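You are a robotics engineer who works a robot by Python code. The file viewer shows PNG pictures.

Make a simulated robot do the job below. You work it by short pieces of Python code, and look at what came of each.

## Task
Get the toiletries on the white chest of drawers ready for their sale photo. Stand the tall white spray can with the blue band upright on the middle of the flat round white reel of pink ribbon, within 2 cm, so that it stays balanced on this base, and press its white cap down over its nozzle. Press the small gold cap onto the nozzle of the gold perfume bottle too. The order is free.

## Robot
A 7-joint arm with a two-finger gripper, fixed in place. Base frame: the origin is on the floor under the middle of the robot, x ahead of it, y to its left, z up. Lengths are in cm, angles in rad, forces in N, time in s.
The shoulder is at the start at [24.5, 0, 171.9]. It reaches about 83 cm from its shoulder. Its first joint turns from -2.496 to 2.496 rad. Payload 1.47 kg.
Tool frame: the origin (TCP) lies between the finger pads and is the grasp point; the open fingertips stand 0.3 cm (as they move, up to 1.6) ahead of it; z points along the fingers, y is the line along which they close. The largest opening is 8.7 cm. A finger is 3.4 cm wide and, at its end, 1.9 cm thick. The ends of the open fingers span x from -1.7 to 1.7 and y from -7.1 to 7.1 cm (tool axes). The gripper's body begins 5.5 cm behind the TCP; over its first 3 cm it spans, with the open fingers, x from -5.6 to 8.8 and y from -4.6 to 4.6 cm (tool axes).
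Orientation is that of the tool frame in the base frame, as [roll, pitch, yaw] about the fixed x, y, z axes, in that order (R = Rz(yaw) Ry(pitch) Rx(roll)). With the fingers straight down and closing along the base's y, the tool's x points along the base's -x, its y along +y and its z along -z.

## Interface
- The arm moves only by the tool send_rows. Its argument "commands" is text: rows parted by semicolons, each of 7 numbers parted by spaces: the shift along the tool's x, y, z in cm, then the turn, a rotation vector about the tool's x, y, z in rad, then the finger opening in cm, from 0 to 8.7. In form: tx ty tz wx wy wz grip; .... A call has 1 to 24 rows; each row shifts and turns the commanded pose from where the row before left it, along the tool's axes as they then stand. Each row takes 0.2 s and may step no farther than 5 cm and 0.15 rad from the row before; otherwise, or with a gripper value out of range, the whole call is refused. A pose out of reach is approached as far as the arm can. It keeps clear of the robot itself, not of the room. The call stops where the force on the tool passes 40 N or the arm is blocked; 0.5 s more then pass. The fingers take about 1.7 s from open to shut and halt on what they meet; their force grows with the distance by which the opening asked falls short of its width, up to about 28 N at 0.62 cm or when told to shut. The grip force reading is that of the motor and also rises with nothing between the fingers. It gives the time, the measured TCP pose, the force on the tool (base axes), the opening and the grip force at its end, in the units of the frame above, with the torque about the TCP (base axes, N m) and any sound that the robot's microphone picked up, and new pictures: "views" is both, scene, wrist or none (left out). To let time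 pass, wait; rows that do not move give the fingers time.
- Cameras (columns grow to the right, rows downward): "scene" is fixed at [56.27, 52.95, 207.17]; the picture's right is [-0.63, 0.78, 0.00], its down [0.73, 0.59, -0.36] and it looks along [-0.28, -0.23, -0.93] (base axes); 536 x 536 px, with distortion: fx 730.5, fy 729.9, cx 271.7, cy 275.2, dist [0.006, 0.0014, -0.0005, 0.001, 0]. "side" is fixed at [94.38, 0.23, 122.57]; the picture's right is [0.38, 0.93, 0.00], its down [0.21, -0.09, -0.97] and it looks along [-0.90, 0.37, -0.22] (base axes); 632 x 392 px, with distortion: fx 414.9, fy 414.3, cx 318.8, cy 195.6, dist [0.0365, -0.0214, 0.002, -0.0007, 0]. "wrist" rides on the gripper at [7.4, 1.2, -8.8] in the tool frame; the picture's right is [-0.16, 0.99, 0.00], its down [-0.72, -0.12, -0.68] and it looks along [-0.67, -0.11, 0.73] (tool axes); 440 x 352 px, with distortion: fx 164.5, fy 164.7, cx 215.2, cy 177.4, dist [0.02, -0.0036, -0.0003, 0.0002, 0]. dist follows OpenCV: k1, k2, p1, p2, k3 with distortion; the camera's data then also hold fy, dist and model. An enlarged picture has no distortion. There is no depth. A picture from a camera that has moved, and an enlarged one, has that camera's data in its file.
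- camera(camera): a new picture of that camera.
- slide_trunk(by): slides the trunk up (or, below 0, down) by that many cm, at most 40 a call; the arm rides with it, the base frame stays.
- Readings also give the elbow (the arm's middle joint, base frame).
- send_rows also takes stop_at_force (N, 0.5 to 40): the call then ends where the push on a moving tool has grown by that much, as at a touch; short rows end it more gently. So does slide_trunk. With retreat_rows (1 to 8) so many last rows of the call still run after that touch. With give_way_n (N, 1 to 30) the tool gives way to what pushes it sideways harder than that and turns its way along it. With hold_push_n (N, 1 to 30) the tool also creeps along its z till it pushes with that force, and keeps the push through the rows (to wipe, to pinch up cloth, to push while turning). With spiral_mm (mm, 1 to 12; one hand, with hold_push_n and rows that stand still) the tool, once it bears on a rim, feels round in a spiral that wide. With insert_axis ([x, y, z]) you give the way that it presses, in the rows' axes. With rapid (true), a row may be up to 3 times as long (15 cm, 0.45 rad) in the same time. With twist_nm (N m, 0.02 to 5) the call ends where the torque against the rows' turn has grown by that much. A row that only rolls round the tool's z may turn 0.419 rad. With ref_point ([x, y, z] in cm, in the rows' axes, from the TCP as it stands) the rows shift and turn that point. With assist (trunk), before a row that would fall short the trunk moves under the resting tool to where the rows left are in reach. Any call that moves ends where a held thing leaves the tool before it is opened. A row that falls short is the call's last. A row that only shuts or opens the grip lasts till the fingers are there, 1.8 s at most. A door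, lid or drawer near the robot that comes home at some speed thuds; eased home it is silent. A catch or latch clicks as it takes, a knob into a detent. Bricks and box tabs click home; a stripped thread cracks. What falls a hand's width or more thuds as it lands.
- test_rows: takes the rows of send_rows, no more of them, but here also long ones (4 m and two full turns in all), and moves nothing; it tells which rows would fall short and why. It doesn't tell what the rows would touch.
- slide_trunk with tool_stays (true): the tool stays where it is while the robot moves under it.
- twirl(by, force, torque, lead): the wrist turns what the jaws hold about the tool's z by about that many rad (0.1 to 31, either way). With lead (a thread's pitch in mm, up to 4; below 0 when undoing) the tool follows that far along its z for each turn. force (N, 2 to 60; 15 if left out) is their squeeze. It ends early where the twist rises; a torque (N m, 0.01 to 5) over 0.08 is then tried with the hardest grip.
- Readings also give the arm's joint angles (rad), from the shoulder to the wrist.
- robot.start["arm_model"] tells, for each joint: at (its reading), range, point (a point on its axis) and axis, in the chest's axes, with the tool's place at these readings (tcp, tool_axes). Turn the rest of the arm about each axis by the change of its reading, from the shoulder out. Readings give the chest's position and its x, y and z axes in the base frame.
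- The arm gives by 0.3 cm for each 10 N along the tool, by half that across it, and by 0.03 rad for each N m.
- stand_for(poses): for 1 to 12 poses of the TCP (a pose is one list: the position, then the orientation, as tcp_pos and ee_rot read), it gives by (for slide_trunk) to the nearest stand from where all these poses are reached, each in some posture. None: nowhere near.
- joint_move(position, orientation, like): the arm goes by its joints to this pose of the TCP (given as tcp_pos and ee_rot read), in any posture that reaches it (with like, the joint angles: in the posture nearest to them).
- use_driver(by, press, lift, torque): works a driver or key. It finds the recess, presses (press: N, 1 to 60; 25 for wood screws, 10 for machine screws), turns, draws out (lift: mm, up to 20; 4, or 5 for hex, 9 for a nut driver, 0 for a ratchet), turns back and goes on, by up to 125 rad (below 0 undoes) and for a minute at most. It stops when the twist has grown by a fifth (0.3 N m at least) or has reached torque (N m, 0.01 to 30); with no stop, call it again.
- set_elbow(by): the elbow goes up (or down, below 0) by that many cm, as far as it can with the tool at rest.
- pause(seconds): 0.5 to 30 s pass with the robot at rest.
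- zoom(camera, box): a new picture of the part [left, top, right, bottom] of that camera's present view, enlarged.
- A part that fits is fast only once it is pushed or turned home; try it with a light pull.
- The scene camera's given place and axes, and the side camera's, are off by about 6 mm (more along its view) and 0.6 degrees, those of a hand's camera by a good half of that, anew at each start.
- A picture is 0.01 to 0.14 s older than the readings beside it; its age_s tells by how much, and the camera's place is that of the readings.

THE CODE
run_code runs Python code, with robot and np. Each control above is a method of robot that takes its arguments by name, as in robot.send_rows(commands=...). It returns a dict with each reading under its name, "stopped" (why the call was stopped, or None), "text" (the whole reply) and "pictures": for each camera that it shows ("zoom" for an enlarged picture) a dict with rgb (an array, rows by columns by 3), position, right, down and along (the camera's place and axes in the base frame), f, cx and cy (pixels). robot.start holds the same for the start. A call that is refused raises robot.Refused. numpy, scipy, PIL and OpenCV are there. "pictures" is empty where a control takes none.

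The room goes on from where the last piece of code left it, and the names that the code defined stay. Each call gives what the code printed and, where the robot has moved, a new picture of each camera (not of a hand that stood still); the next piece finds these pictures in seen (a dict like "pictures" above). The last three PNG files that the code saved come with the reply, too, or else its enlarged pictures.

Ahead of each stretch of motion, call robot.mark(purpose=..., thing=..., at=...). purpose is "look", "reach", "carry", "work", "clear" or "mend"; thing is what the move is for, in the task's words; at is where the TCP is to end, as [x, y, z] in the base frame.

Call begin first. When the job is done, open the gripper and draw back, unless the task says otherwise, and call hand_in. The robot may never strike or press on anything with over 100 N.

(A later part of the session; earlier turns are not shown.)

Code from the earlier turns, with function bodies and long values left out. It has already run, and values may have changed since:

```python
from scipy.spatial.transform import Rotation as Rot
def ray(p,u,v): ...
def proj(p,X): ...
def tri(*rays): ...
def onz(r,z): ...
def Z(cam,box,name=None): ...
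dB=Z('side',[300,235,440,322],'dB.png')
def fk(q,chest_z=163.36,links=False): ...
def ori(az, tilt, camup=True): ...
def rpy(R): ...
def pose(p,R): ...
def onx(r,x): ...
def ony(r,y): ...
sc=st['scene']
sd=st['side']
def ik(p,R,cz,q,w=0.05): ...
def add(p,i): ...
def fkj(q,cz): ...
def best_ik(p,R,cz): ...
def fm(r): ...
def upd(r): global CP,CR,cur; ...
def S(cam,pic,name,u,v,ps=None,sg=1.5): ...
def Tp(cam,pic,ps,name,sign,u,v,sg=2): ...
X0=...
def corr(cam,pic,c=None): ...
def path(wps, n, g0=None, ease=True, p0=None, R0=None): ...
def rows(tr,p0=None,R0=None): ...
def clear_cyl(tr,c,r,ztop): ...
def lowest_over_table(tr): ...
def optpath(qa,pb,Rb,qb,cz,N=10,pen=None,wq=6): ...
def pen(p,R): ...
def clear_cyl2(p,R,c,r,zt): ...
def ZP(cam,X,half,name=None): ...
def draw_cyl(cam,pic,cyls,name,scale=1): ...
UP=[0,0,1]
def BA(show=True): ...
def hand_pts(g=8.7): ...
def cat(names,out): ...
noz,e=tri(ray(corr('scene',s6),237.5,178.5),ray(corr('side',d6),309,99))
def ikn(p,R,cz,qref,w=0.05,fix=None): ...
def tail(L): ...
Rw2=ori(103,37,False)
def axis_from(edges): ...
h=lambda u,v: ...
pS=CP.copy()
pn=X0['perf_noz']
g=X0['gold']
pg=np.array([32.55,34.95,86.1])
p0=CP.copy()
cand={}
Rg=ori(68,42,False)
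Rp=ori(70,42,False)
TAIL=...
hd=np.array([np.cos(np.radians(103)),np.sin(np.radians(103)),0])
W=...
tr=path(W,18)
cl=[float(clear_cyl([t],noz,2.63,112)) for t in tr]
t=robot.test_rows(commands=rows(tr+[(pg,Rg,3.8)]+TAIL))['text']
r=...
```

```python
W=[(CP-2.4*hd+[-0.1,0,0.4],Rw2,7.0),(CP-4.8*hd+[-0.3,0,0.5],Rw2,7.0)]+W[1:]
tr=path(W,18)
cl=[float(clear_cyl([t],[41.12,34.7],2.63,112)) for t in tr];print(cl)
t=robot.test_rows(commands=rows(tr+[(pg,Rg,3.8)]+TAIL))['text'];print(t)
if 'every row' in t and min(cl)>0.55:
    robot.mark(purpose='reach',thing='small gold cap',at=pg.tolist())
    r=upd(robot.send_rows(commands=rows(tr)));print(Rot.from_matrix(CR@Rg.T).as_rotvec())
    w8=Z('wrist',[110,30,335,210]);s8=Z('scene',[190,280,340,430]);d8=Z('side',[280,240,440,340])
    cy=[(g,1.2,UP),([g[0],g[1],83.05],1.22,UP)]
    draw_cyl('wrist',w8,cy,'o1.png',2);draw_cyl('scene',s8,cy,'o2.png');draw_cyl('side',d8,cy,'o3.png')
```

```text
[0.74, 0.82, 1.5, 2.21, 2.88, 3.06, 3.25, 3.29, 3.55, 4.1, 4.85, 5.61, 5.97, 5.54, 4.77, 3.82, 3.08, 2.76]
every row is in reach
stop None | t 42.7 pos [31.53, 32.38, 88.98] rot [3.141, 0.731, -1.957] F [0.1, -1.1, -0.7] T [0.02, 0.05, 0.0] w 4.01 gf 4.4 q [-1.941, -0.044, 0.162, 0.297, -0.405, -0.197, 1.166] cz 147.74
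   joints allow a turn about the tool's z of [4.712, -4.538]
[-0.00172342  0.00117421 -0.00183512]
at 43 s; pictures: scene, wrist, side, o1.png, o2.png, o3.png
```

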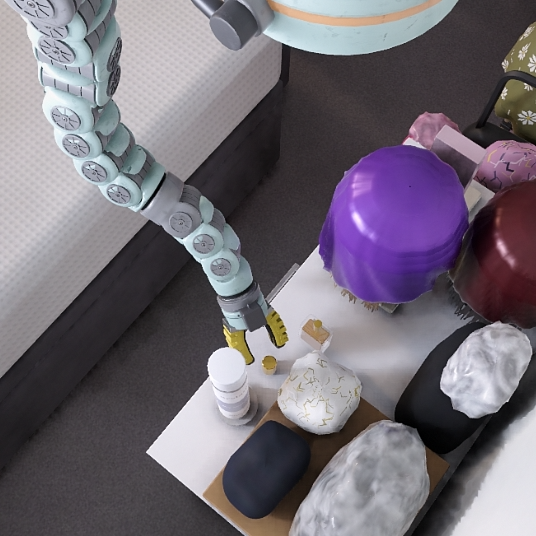

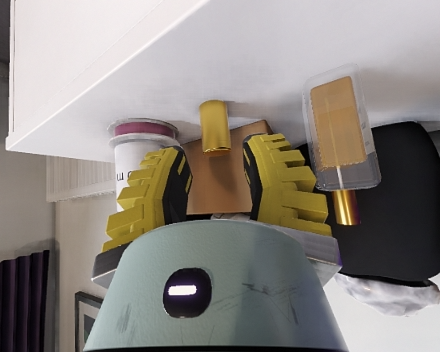

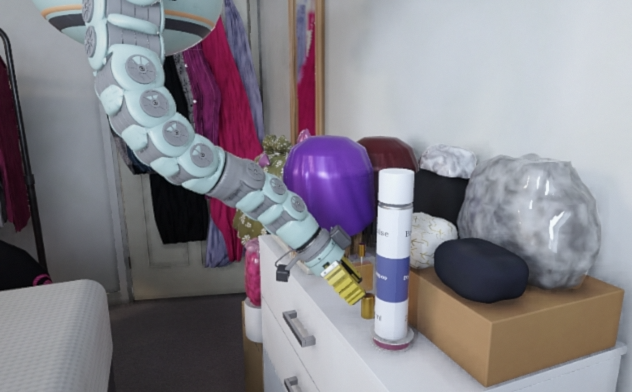

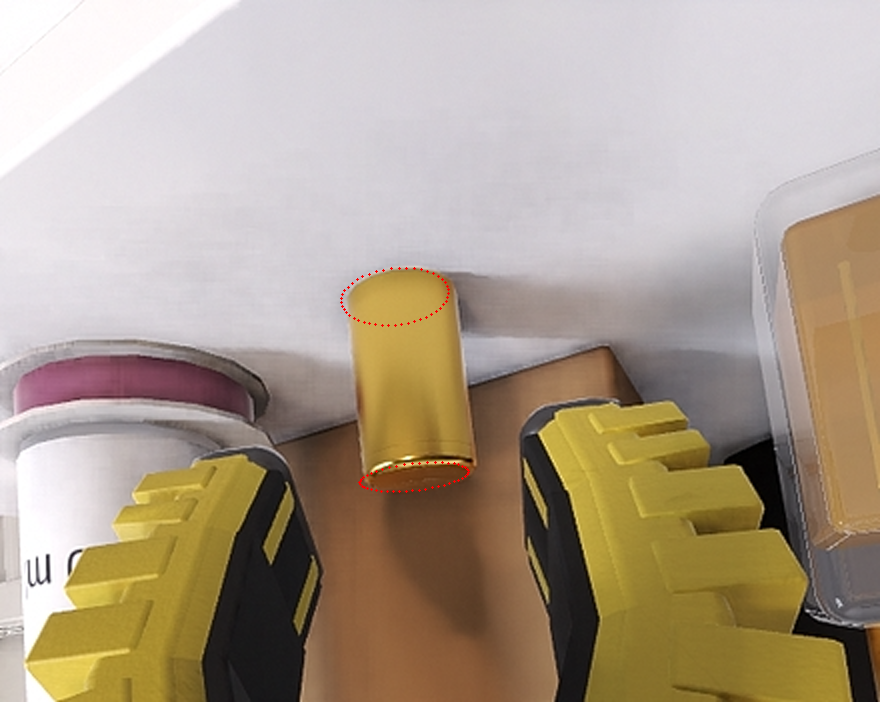

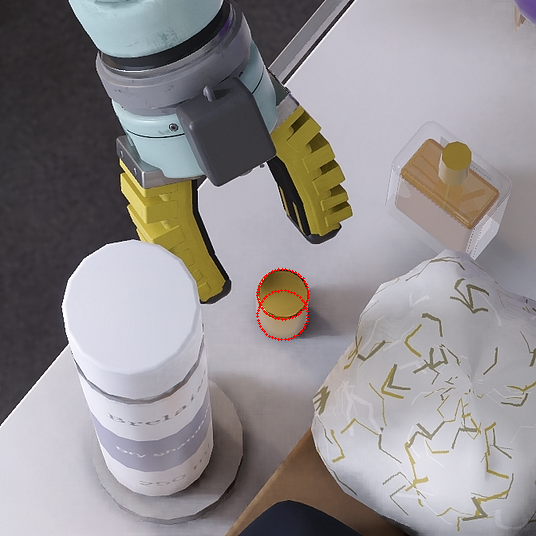

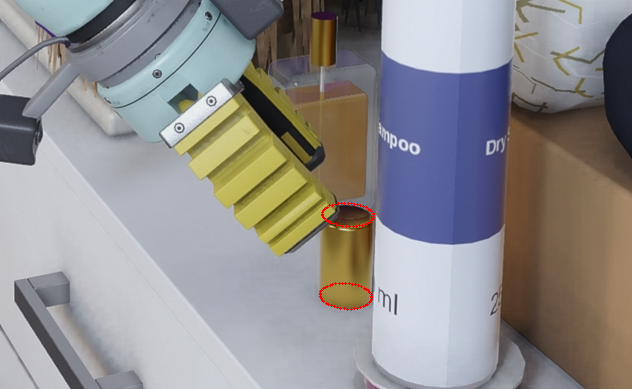

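```python
pg=np.array([32.51,34.94,85.8])-0.75*Rg[:,2]
robot.mark(purpose='reach',thing='small gold cap',at=pg.tolist())
tr=path([(pg,Rg,3.8)],6)
tr+=[(pg,Rg,2.9),(pg,Rg,2.4),(pg,Rg,0)]
r=upd(robot.send_rows(commands=rows(tr),views='none'));print(Rot.from_matrix(CR@Rg.T).as_rotvec())
pose9=(CP.copy(),CR.copy())
w9=Z('wrist',[150,85,280,189]);s9=Z('scene',[224,312,314,402]);d9=Z('side',[310,265,416,331])
draw_cyl('wrist',w9,cy,'o1.png',2);draw_cyl('scene',s9,cy,'o2.png');draw_cyl('side',d9,cy,'o3.png')
```

```text
stop None | t 45.8 pos [32.1, 34.48, 86.56] rot [-3.141, 0.733, -1.951] F [-0.8, 0.7, 2.0] T [0.04, -0.02, -0.01] w 1.96 gf 30.2 q [-1.899, 0.026, 0.14, 0.195, -0.602, -0.122, 1.279] cz 147.74
   mean force [-0.17, -0.12, 0.51]
   joints allow a turn about the tool's z of [5.236, -4.712]
[-0.00019975 -0.0003944   0.00337221]
at 46 s; pictures: scene, wrist, side, o1.png, o2.png, o3.png
```

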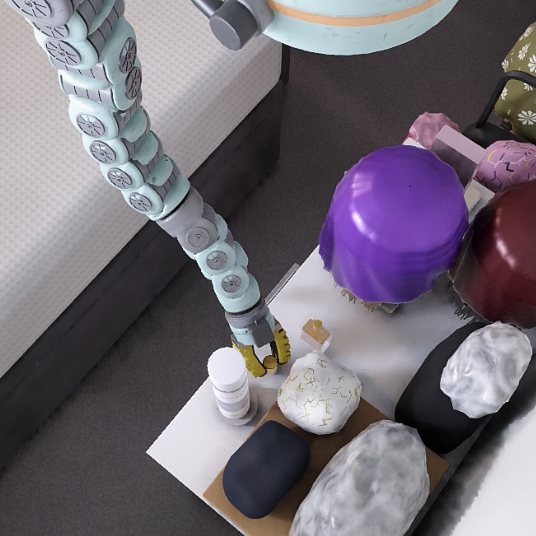

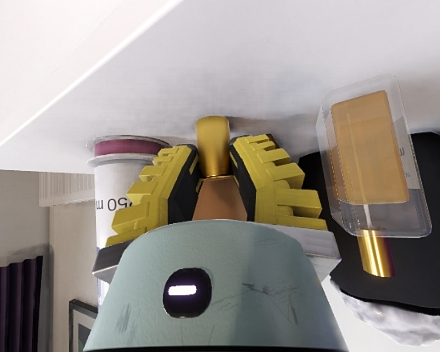

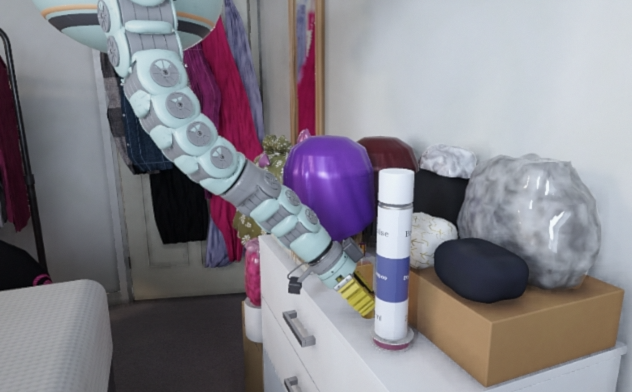

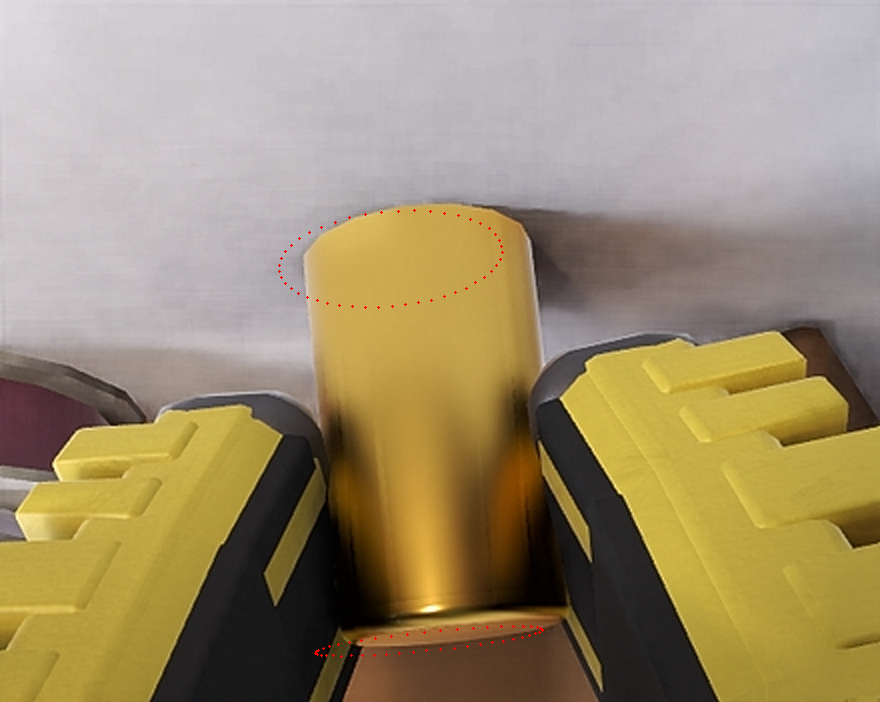

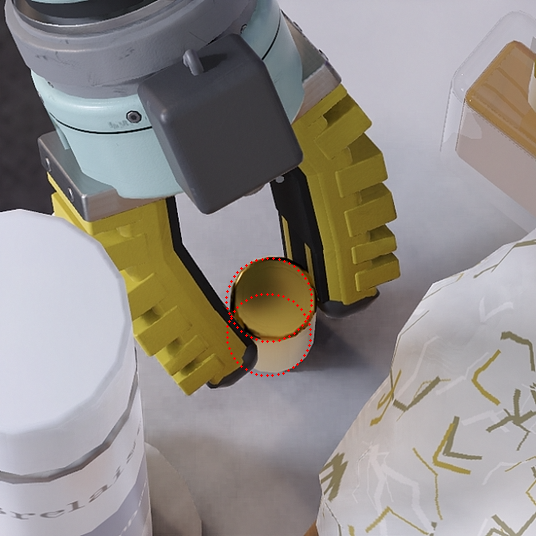

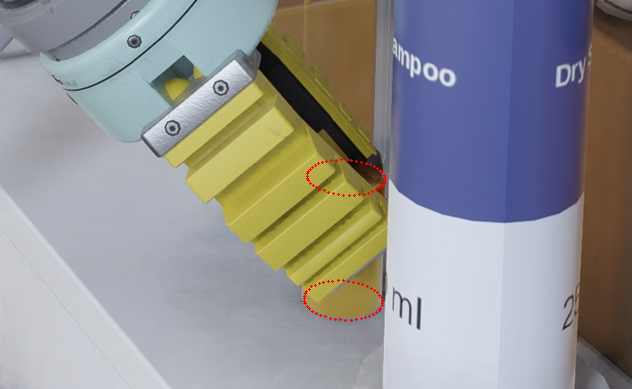

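```python
CP=(CP+pg)/2
gB=Rg.T@(np.array([32.48,34.97,83.05])-CP);gA=Rg.T@UP
ph=np.r_[pn[:2],pn[2]+0.5]-Rp@gB;print(ph)
robot.mark(purpose='carry',thing='small gold cap',at=ph.tolist())
tr=path([(CP+[-0.3,-0.2,5],Rg,0),(np.array([29.8,34.8,96.5]),Rg,0),(np.array([25.5,37.0,98.8]),Rp,0),(ph,Rp,0)],13)
print(clear_cyl(tr,noz,2.63,112),clear_cyl(tr,[33.4,45.3],6.6,101),clear_cyl(tr,pn,0.7,93.8),clear_cyl(tr,pn,3,91.3))
t=robot.test_rows(commands=rows(tr+[(ph-[0,0,4],Rp,0)]))['text'];print(t)
def gcy():return [(CP+CR@gB,1.23,CR@gA),(CP+CR@(gB+4.1*gA),1.2,CR@gA),(pn,0.68,UP),(pn-[0,0,2.5],0.68,UP)]
def look():
    global w9,s9,d9
    w9=Z('wrist',[140,65,285,181]);s9=Z('scene',[270,278,360,368]);d9=Z('side',[308,205,414,271])
    draw_cyl('wrist',w9,gcy(),'o1.png',2);draw_cyl('scene',s9,gcy(),'o2.png',2);draw_cyl('side',d9,[],'o3.png',2)
if 'every row' in t:
    r=upd(robot.send_rows(commands=rows(tr),views='none'));print(Rot.from_matrix(CR@Rp.T).as_rotvec());look()
```

```text
[23.63928823 37.68755731 97.68405835]
3.67 1.67 1.56 2.52
every row is in reach
stop None | t 48.8 pos [23.64, 37.65, 97.64] rot [3.14, 0.732, -1.924] F [0.6, -0.9, -0.8] T [-0.02, 0.01, 0.03] w 1.89 gf 30.4 q [-2.072, -0.019, 0.182, 0.405, -0.243, -0.372, 1.021] cz 147.86
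   joints allow a turn about the tool's z of [3.316, -4.363]
[-0.00056764  0.00146901 -0.00307274]
at 49 s; pictures: scene, wrist, side, o1.png, o2.png, o3.png
```

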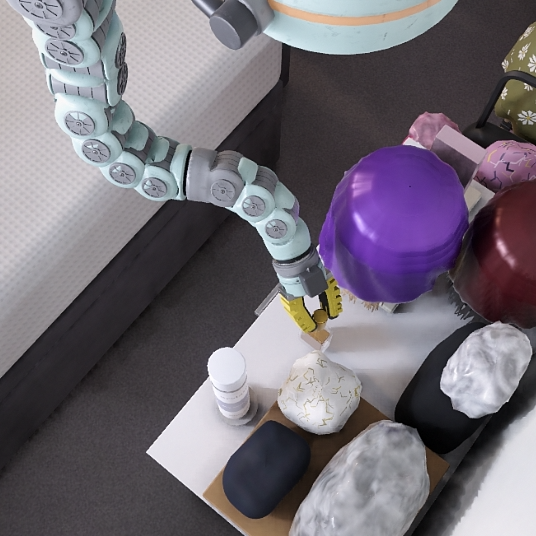

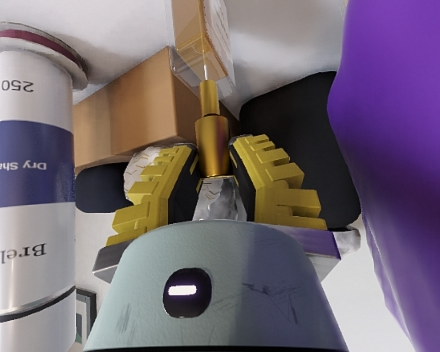

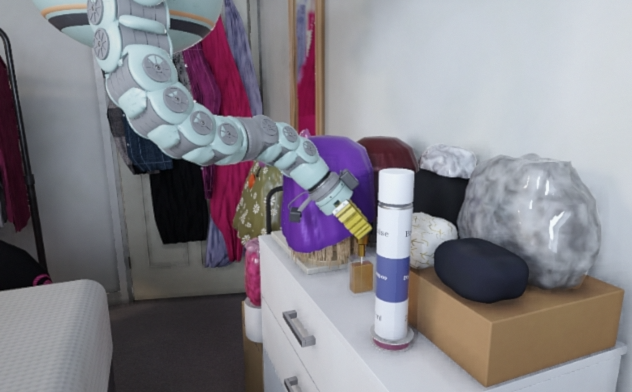

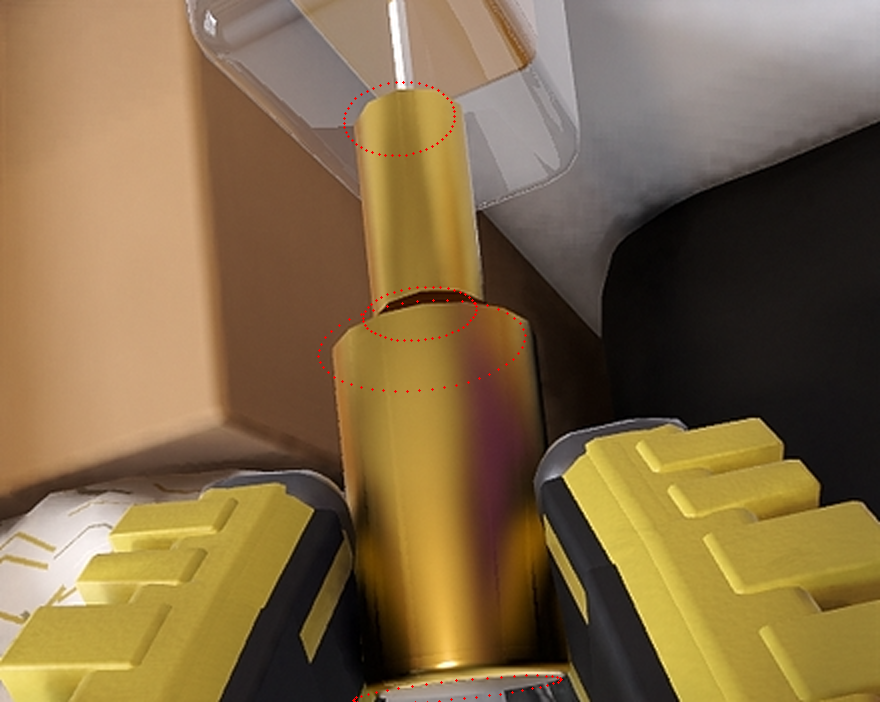

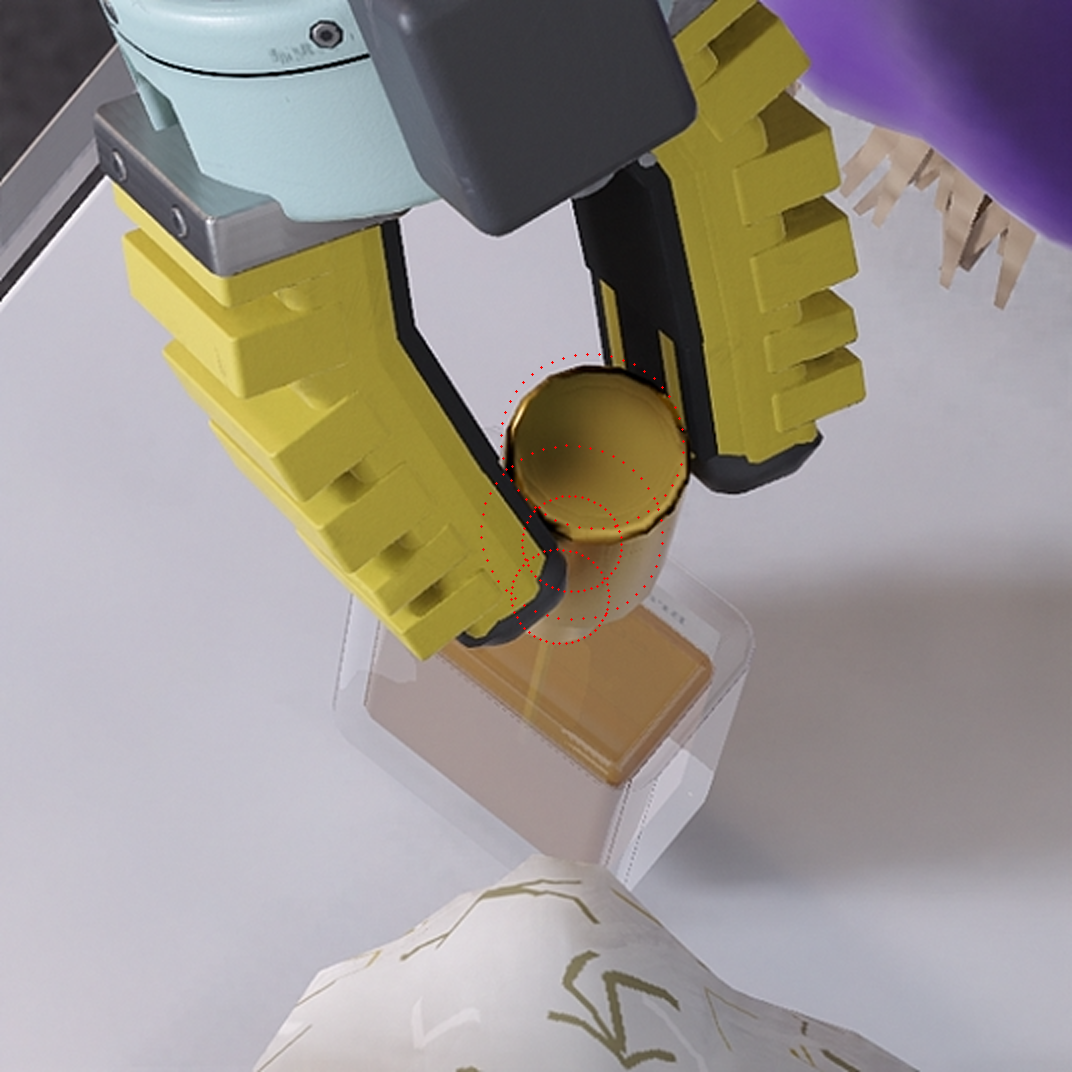

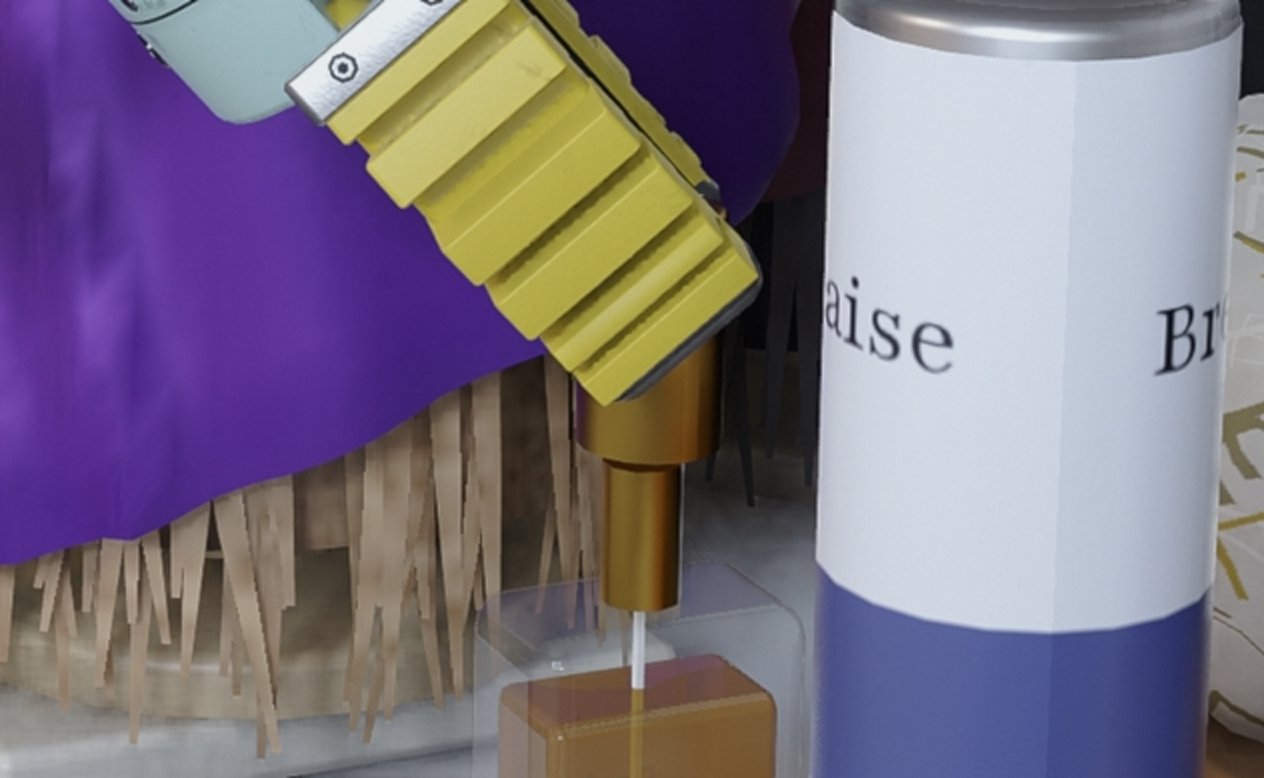

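```python
cc,rr=axis_from([('side',d9,h(576,430),h(722,430)),('wrist',w9,h(333,360),h(537,340))]);print(cc,rr)
cn,rr=axis_from([('side',d9,h(603,480),h(685,480)),('wrist',w9,h(369,290),h(483,275))]);print(cn,rr)
print('top by scene',onz(ray(corr('scene',s9),*h(597,453)),pn[2]+0.45+4.1),pn)
off=cn-cc;print(off)
if np.linalg.norm(off)<0.25:
    xy=CP[:2]+off;z0=CP[2]
    robot.mark(purpose='work',thing='small gold cap',at=[*xy,94.6])
    tr=[(np.r_[xy,z0-d],Rp,0) for d in (0.15,0.3,0.45,0.6,0.8,1.05,1.35,1.7,2.0)]
    r=upd(robot.send_rows(commands=rows(tr),stop_at_force=4,views='none'));look()
```

```text
[23.79521349 38.31068595] [1.24, 1.23]
[23.78537943 38.24220189] [0.7, 0.69]
top by scene [23.99 38.31 98.33] [23.89092881 38.18929774 93.77537904]
[-0.00983406 -0.06848406]
stop None | t 51.0 pos [23.71, 37.59, 95.77] rot [3.138, 0.73, -1.916] F [0.1, 0.0, 0.1] T [0.0, 0.01, 0.0] w 1.89 gf 29.9 q [-2.082, -0.01, 0.164, 0.372, -0.286, -0.335, 1.044] cz 147.86
   joints allow a turn about the tool's z of [3.491, -4.363]
at 51 s; pictures: scene, wrist, side, o1.png, o2.png, o3.png
```

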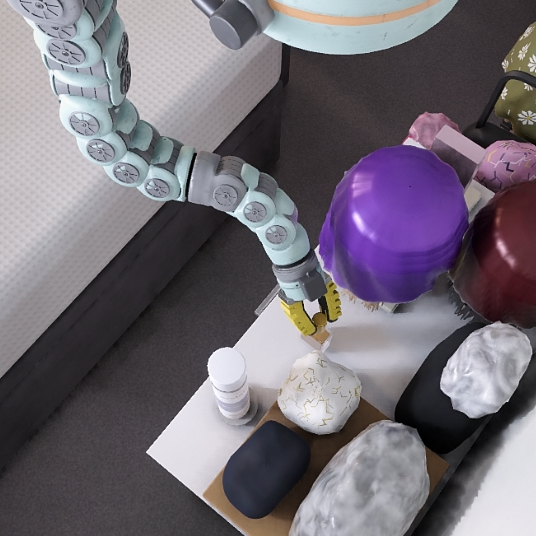

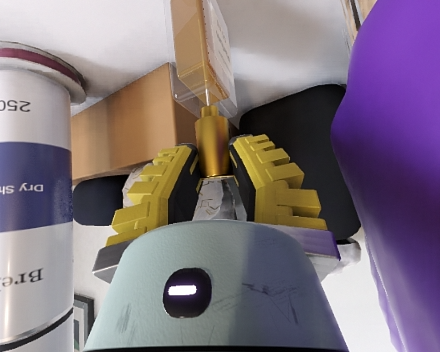

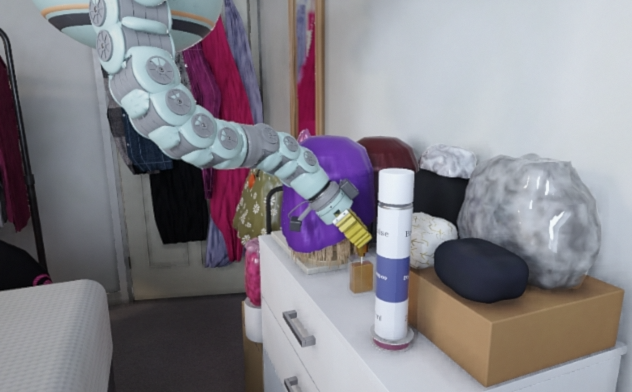

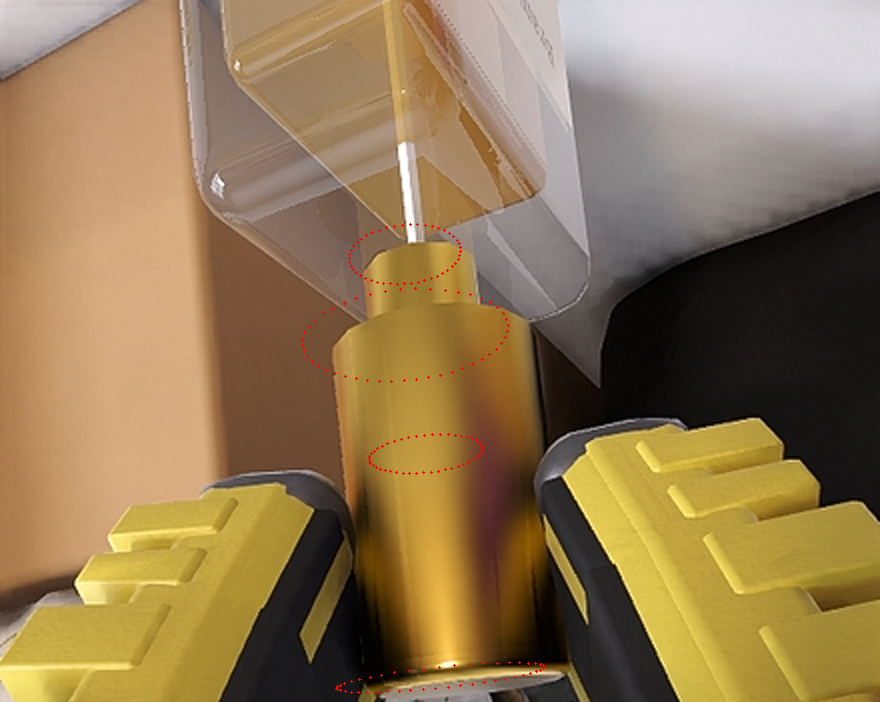

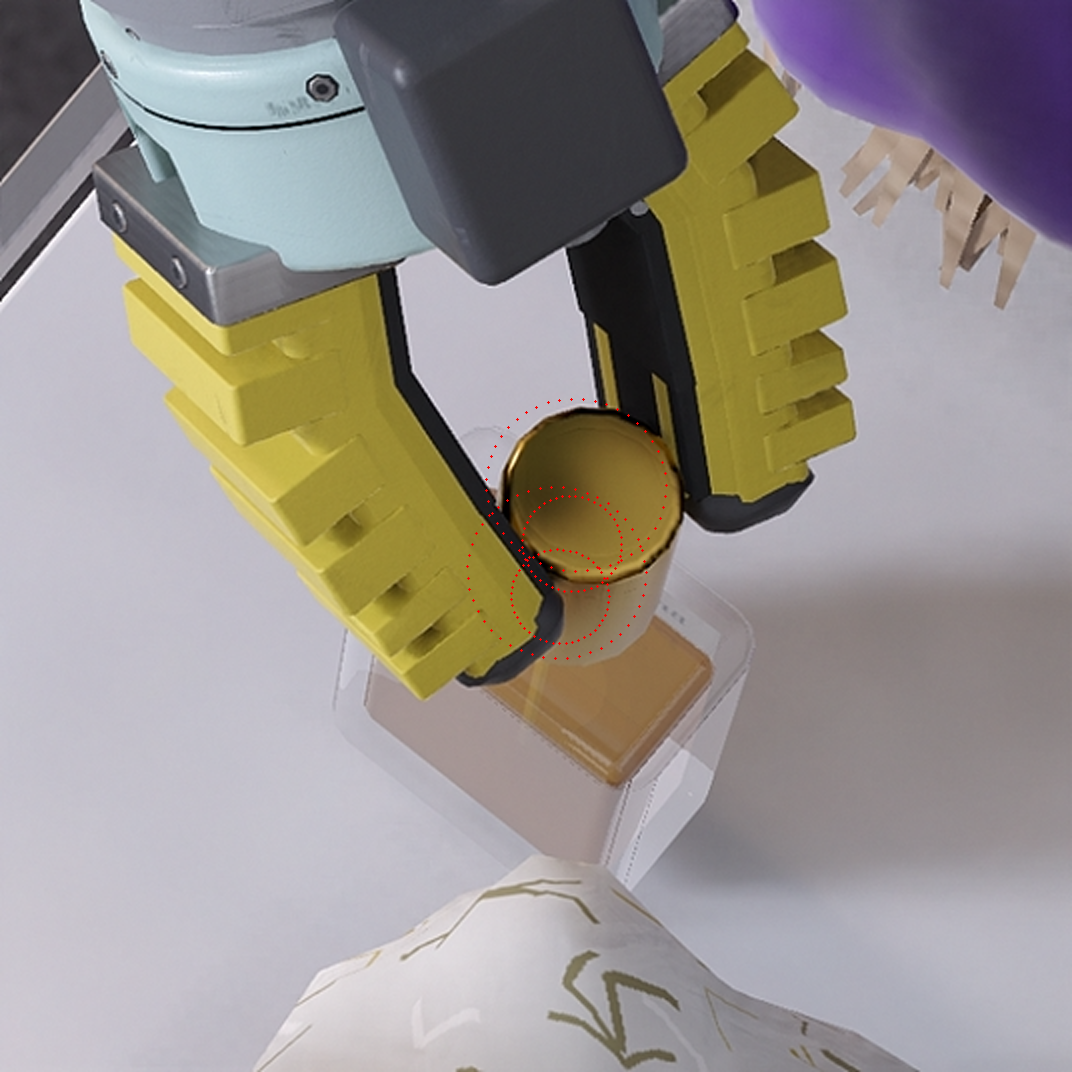

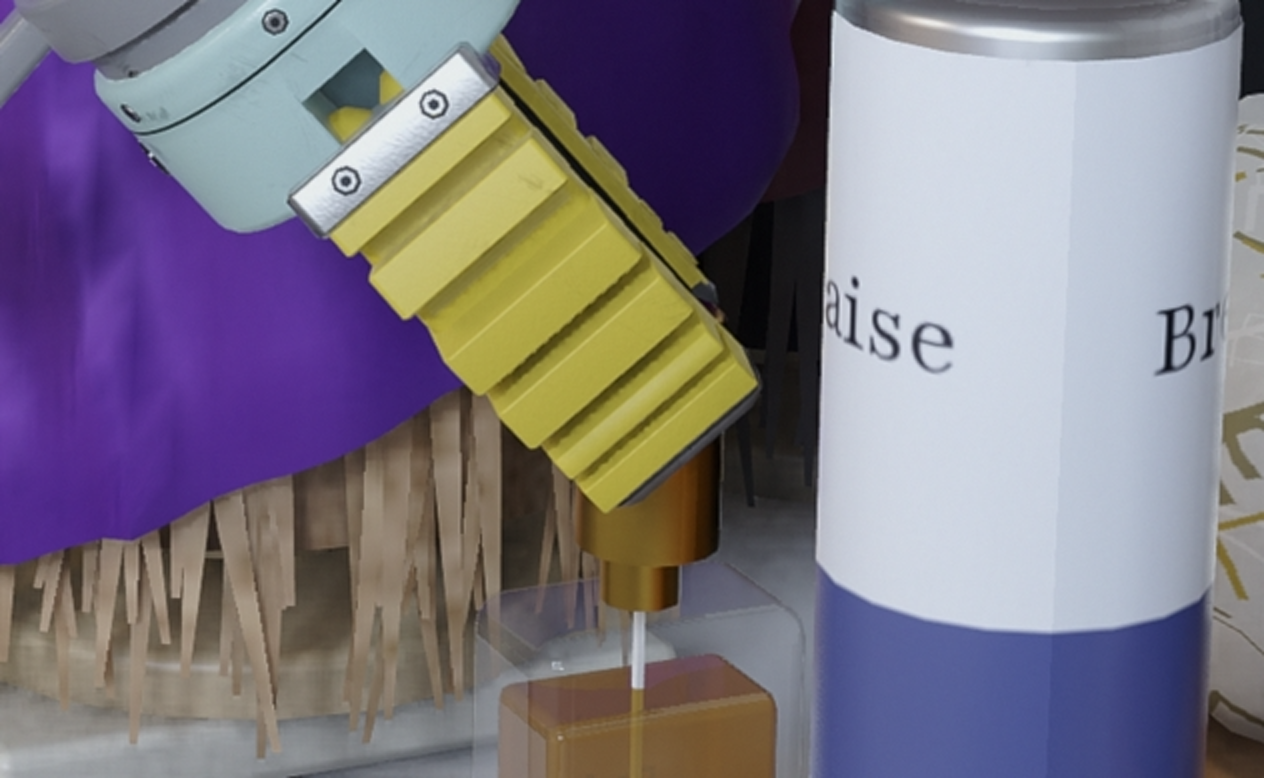

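```python
xy=CP[:2]+[0.03,-0.1];z0=CP[2]
robot.mark(purpose='work',thing='small gold cap',at=[*xy,94.7])
tr=[(np.r_[xy,z0-d],CR,0) for d in np.r_[0.2,0.45,0.7,np.arange(0.85,2.1,0.1)]]
r=upd(robot.send_rows(commands=rows(tr),stop_at_force=14,views='none'));look()
```

```text
stop stopped in row 11: the force on the tool changed by as much as was asked; the commanded pose now lies on the row's line, as far along as the tool got | t 53.8 pos [23.65, 37.61, 94.96] rot [-3.141, 0.733, -1.915] F [-0.7, -0.9, 2.4] T [-0.01, 0.0, 0.03] w 1.94 gf 29.9 q [-2.084, -0.007, 0.152, 0.356, -0.326, -0.321, 1.065] cz 147.86
   joints allow a turn about the tool's z of [3.665, -4.363]
   heard snap
   stopped in row 11 the force on the tool changed by as much as was asked; the commanded pose now lies on the row's line, as far along as the tool got
at 54 s; pictures: scene, wrist, side, o1.png, o2.png, o3.png
```

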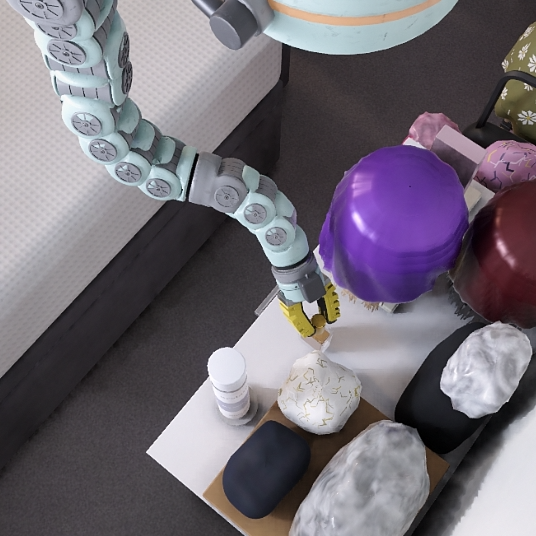

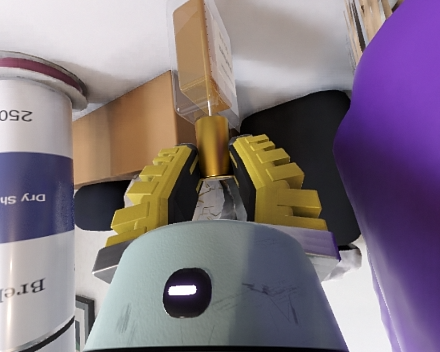

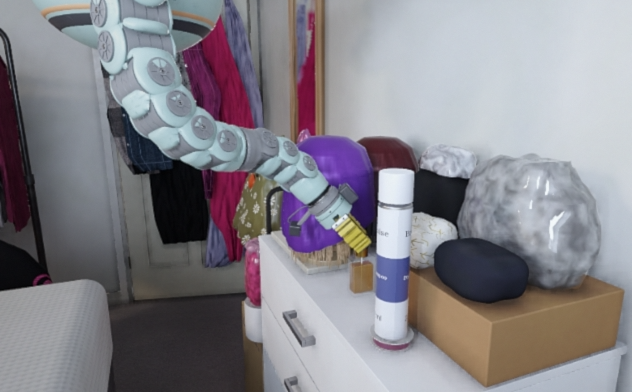

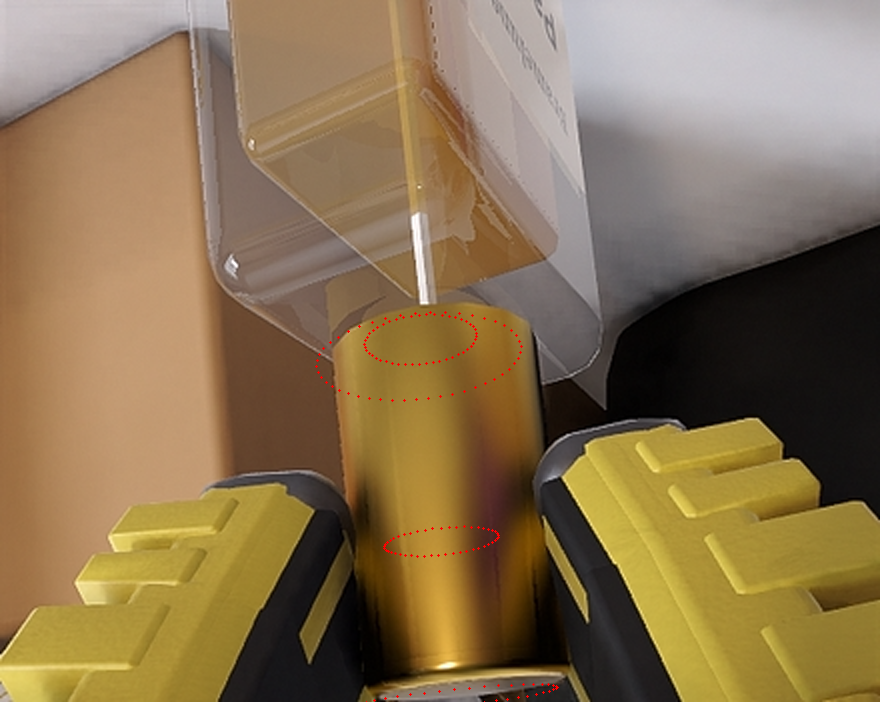

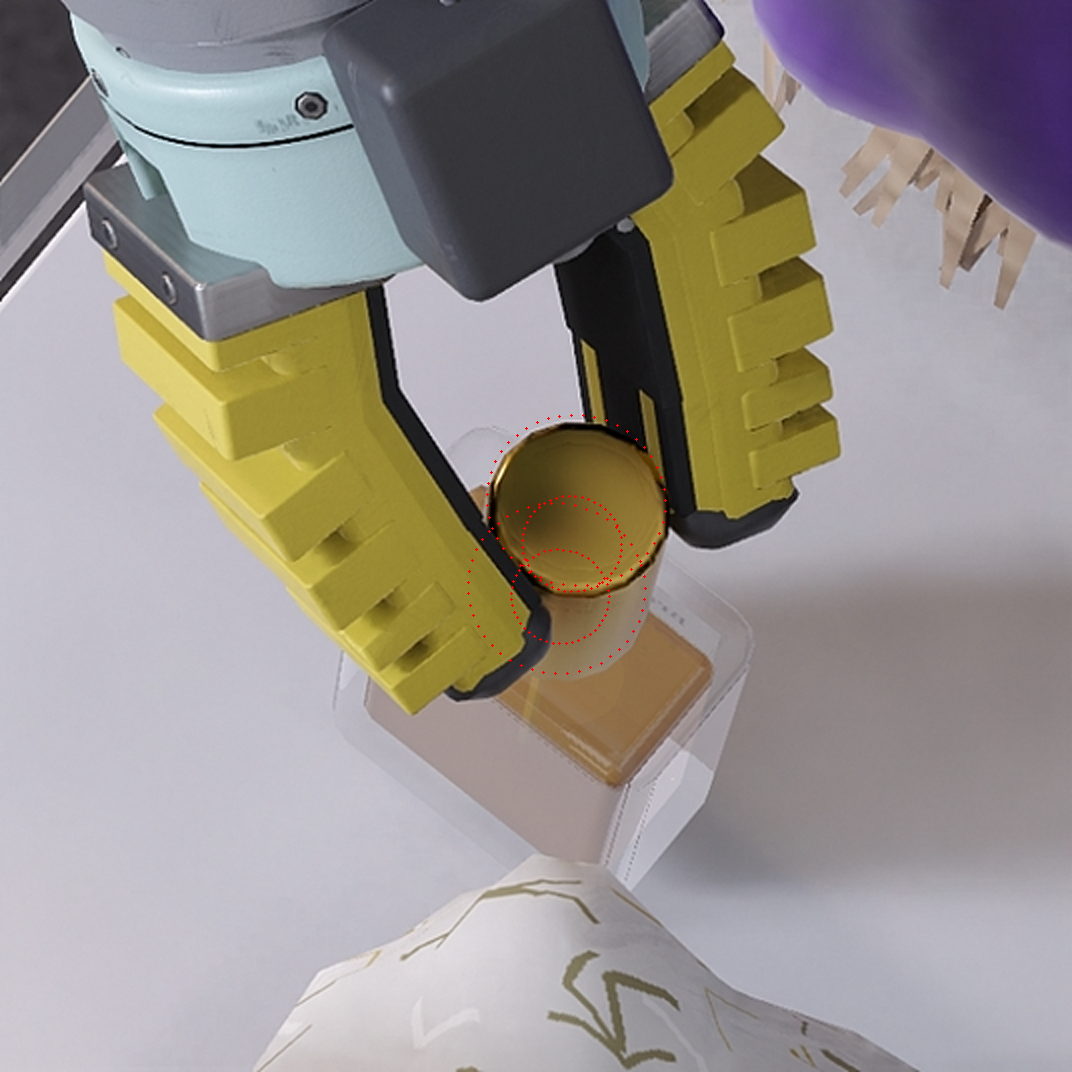

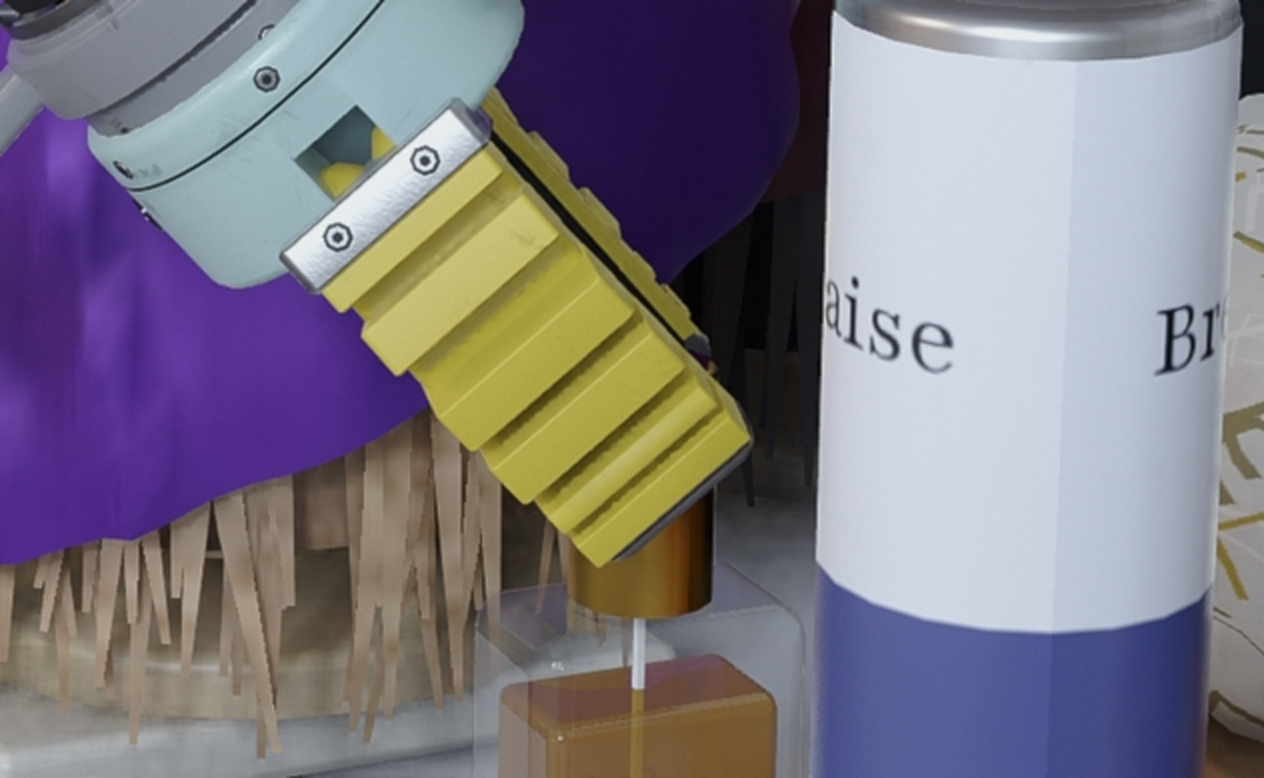

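```python
pS=CP.copy();RS=CR.copy()
b0=Z('side',[308,232,414,298],'o1.png')
robot.mark(purpose='work',thing='small gold cap',at=(pS+[0,0,0.35]).tolist())
tr=[(pS+[0,0,d],RS,0) for d in (0.18,0.35,0.35,0.35,0.35)]
r=upd(robot.send_rows(commands=rows(tr),views='none'))
b1=Z('side',[308,232,414,298],'o2.png');w9=Z('wrist',[140,65,285,181],'o3.png')
```

```text
stop None | t 54.8 pos [23.81, 37.53, 95.02] rot [-3.141, 0.733, -1.915] F [0.7, 0.1, -0.7] T [0.01, 0.03, -0.01] w 1.84 gf 29.9 q [-2.08, -0.009, 0.154, 0.361, -0.319, -0.323, 1.058] cz 147.86
   mean force [-0.13, -0.1, -1.24]
   joints allow a turn about the tool's z of [3.665, -4.363]
at 55 s; pictures: scene, wrist, side, o1.png, o2.png, o3.png
```

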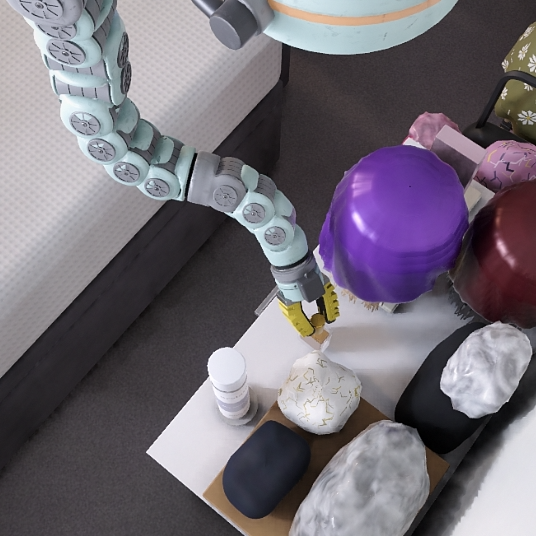

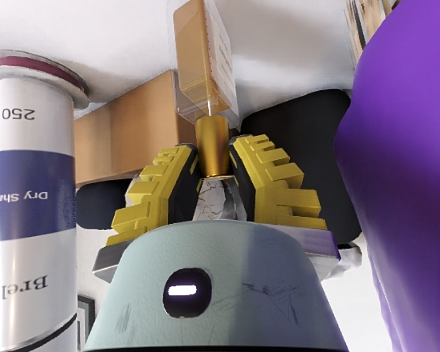

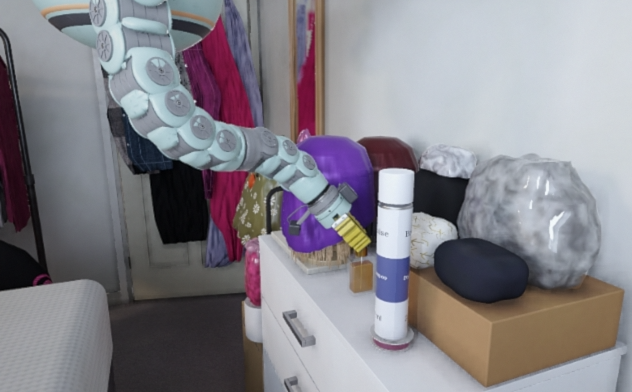

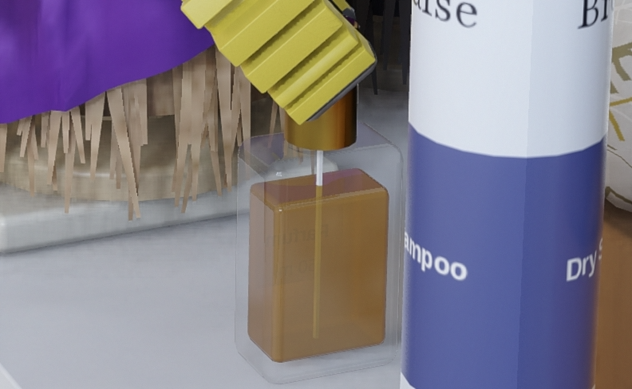

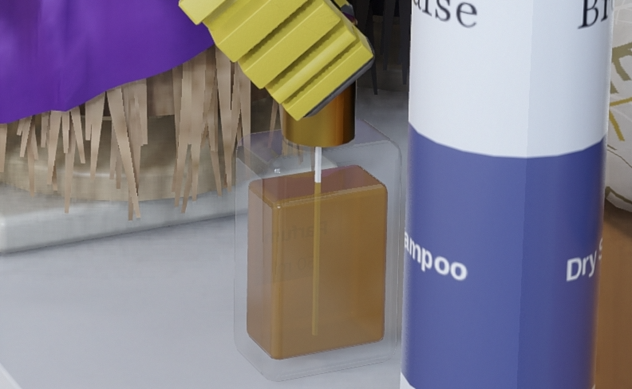

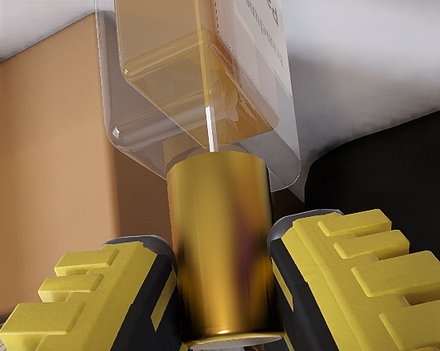

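```python
p1=CP-[0,0,0.28]
pe=np.array([24.5,24.0,100.5]);Re=ori(78,55,False)
trA=[(CP-[0,0,0.16],CR,0),(p1,CR,0),(p1,CR,0),(p1,CR,3.9)]
trB=path([(p1-2.2*Rp[:,2],Rp,3.9),(p1-4.4*Rp[:,2]+[0.2,-0.3,0],Rp,4.0),(np.array([23.8,30.5,100]),ori(74,47,False),5.0),(pe,Re,8.0)],10,g0=3.9,p0=p1)
print(clear_cyl(trB,[6,38.5],10.8,112),clear_cyl(trB,[33.4,45.3],6.6,101),clear_cyl(trB,pn,1.25,95.6))
t=robot.test_rows(commands=rows(trA+trB))['text'];print(t)
if 'every row' in t:
    robot.mark(purpose='clear',thing='small gold cap',at=pe.tolist())
    r=upd(robot.send_rows(commands=rows(trA+trB),views='none'))
    f1=Z('side',[300,160,480,360],'o1.png');f2=Z('scene',[195,290,345,440],'o2.png');f3=Z('side',[308,228,424,300],'o3.png')
```

```text
1.53 2.44 0.58
every row is in reach
stop None | t 58.7 pos [24.54, 23.95, 100.76] rot [-3.138, 0.96, -1.783] F [0.5, -0.4, -0.7] T [0.01, -0.02, 0.01] w 8.12 gf 1.5 q [-2.145, -0.232, -0.052, 0.531, -0.937, -0.272, 1.145] cz 147.73
   joints allow a turn about the tool's z of [4.014, -4.538]
at 59 s; pictures: scene, wrist, side, o1.png, o2.png, o3.png
```

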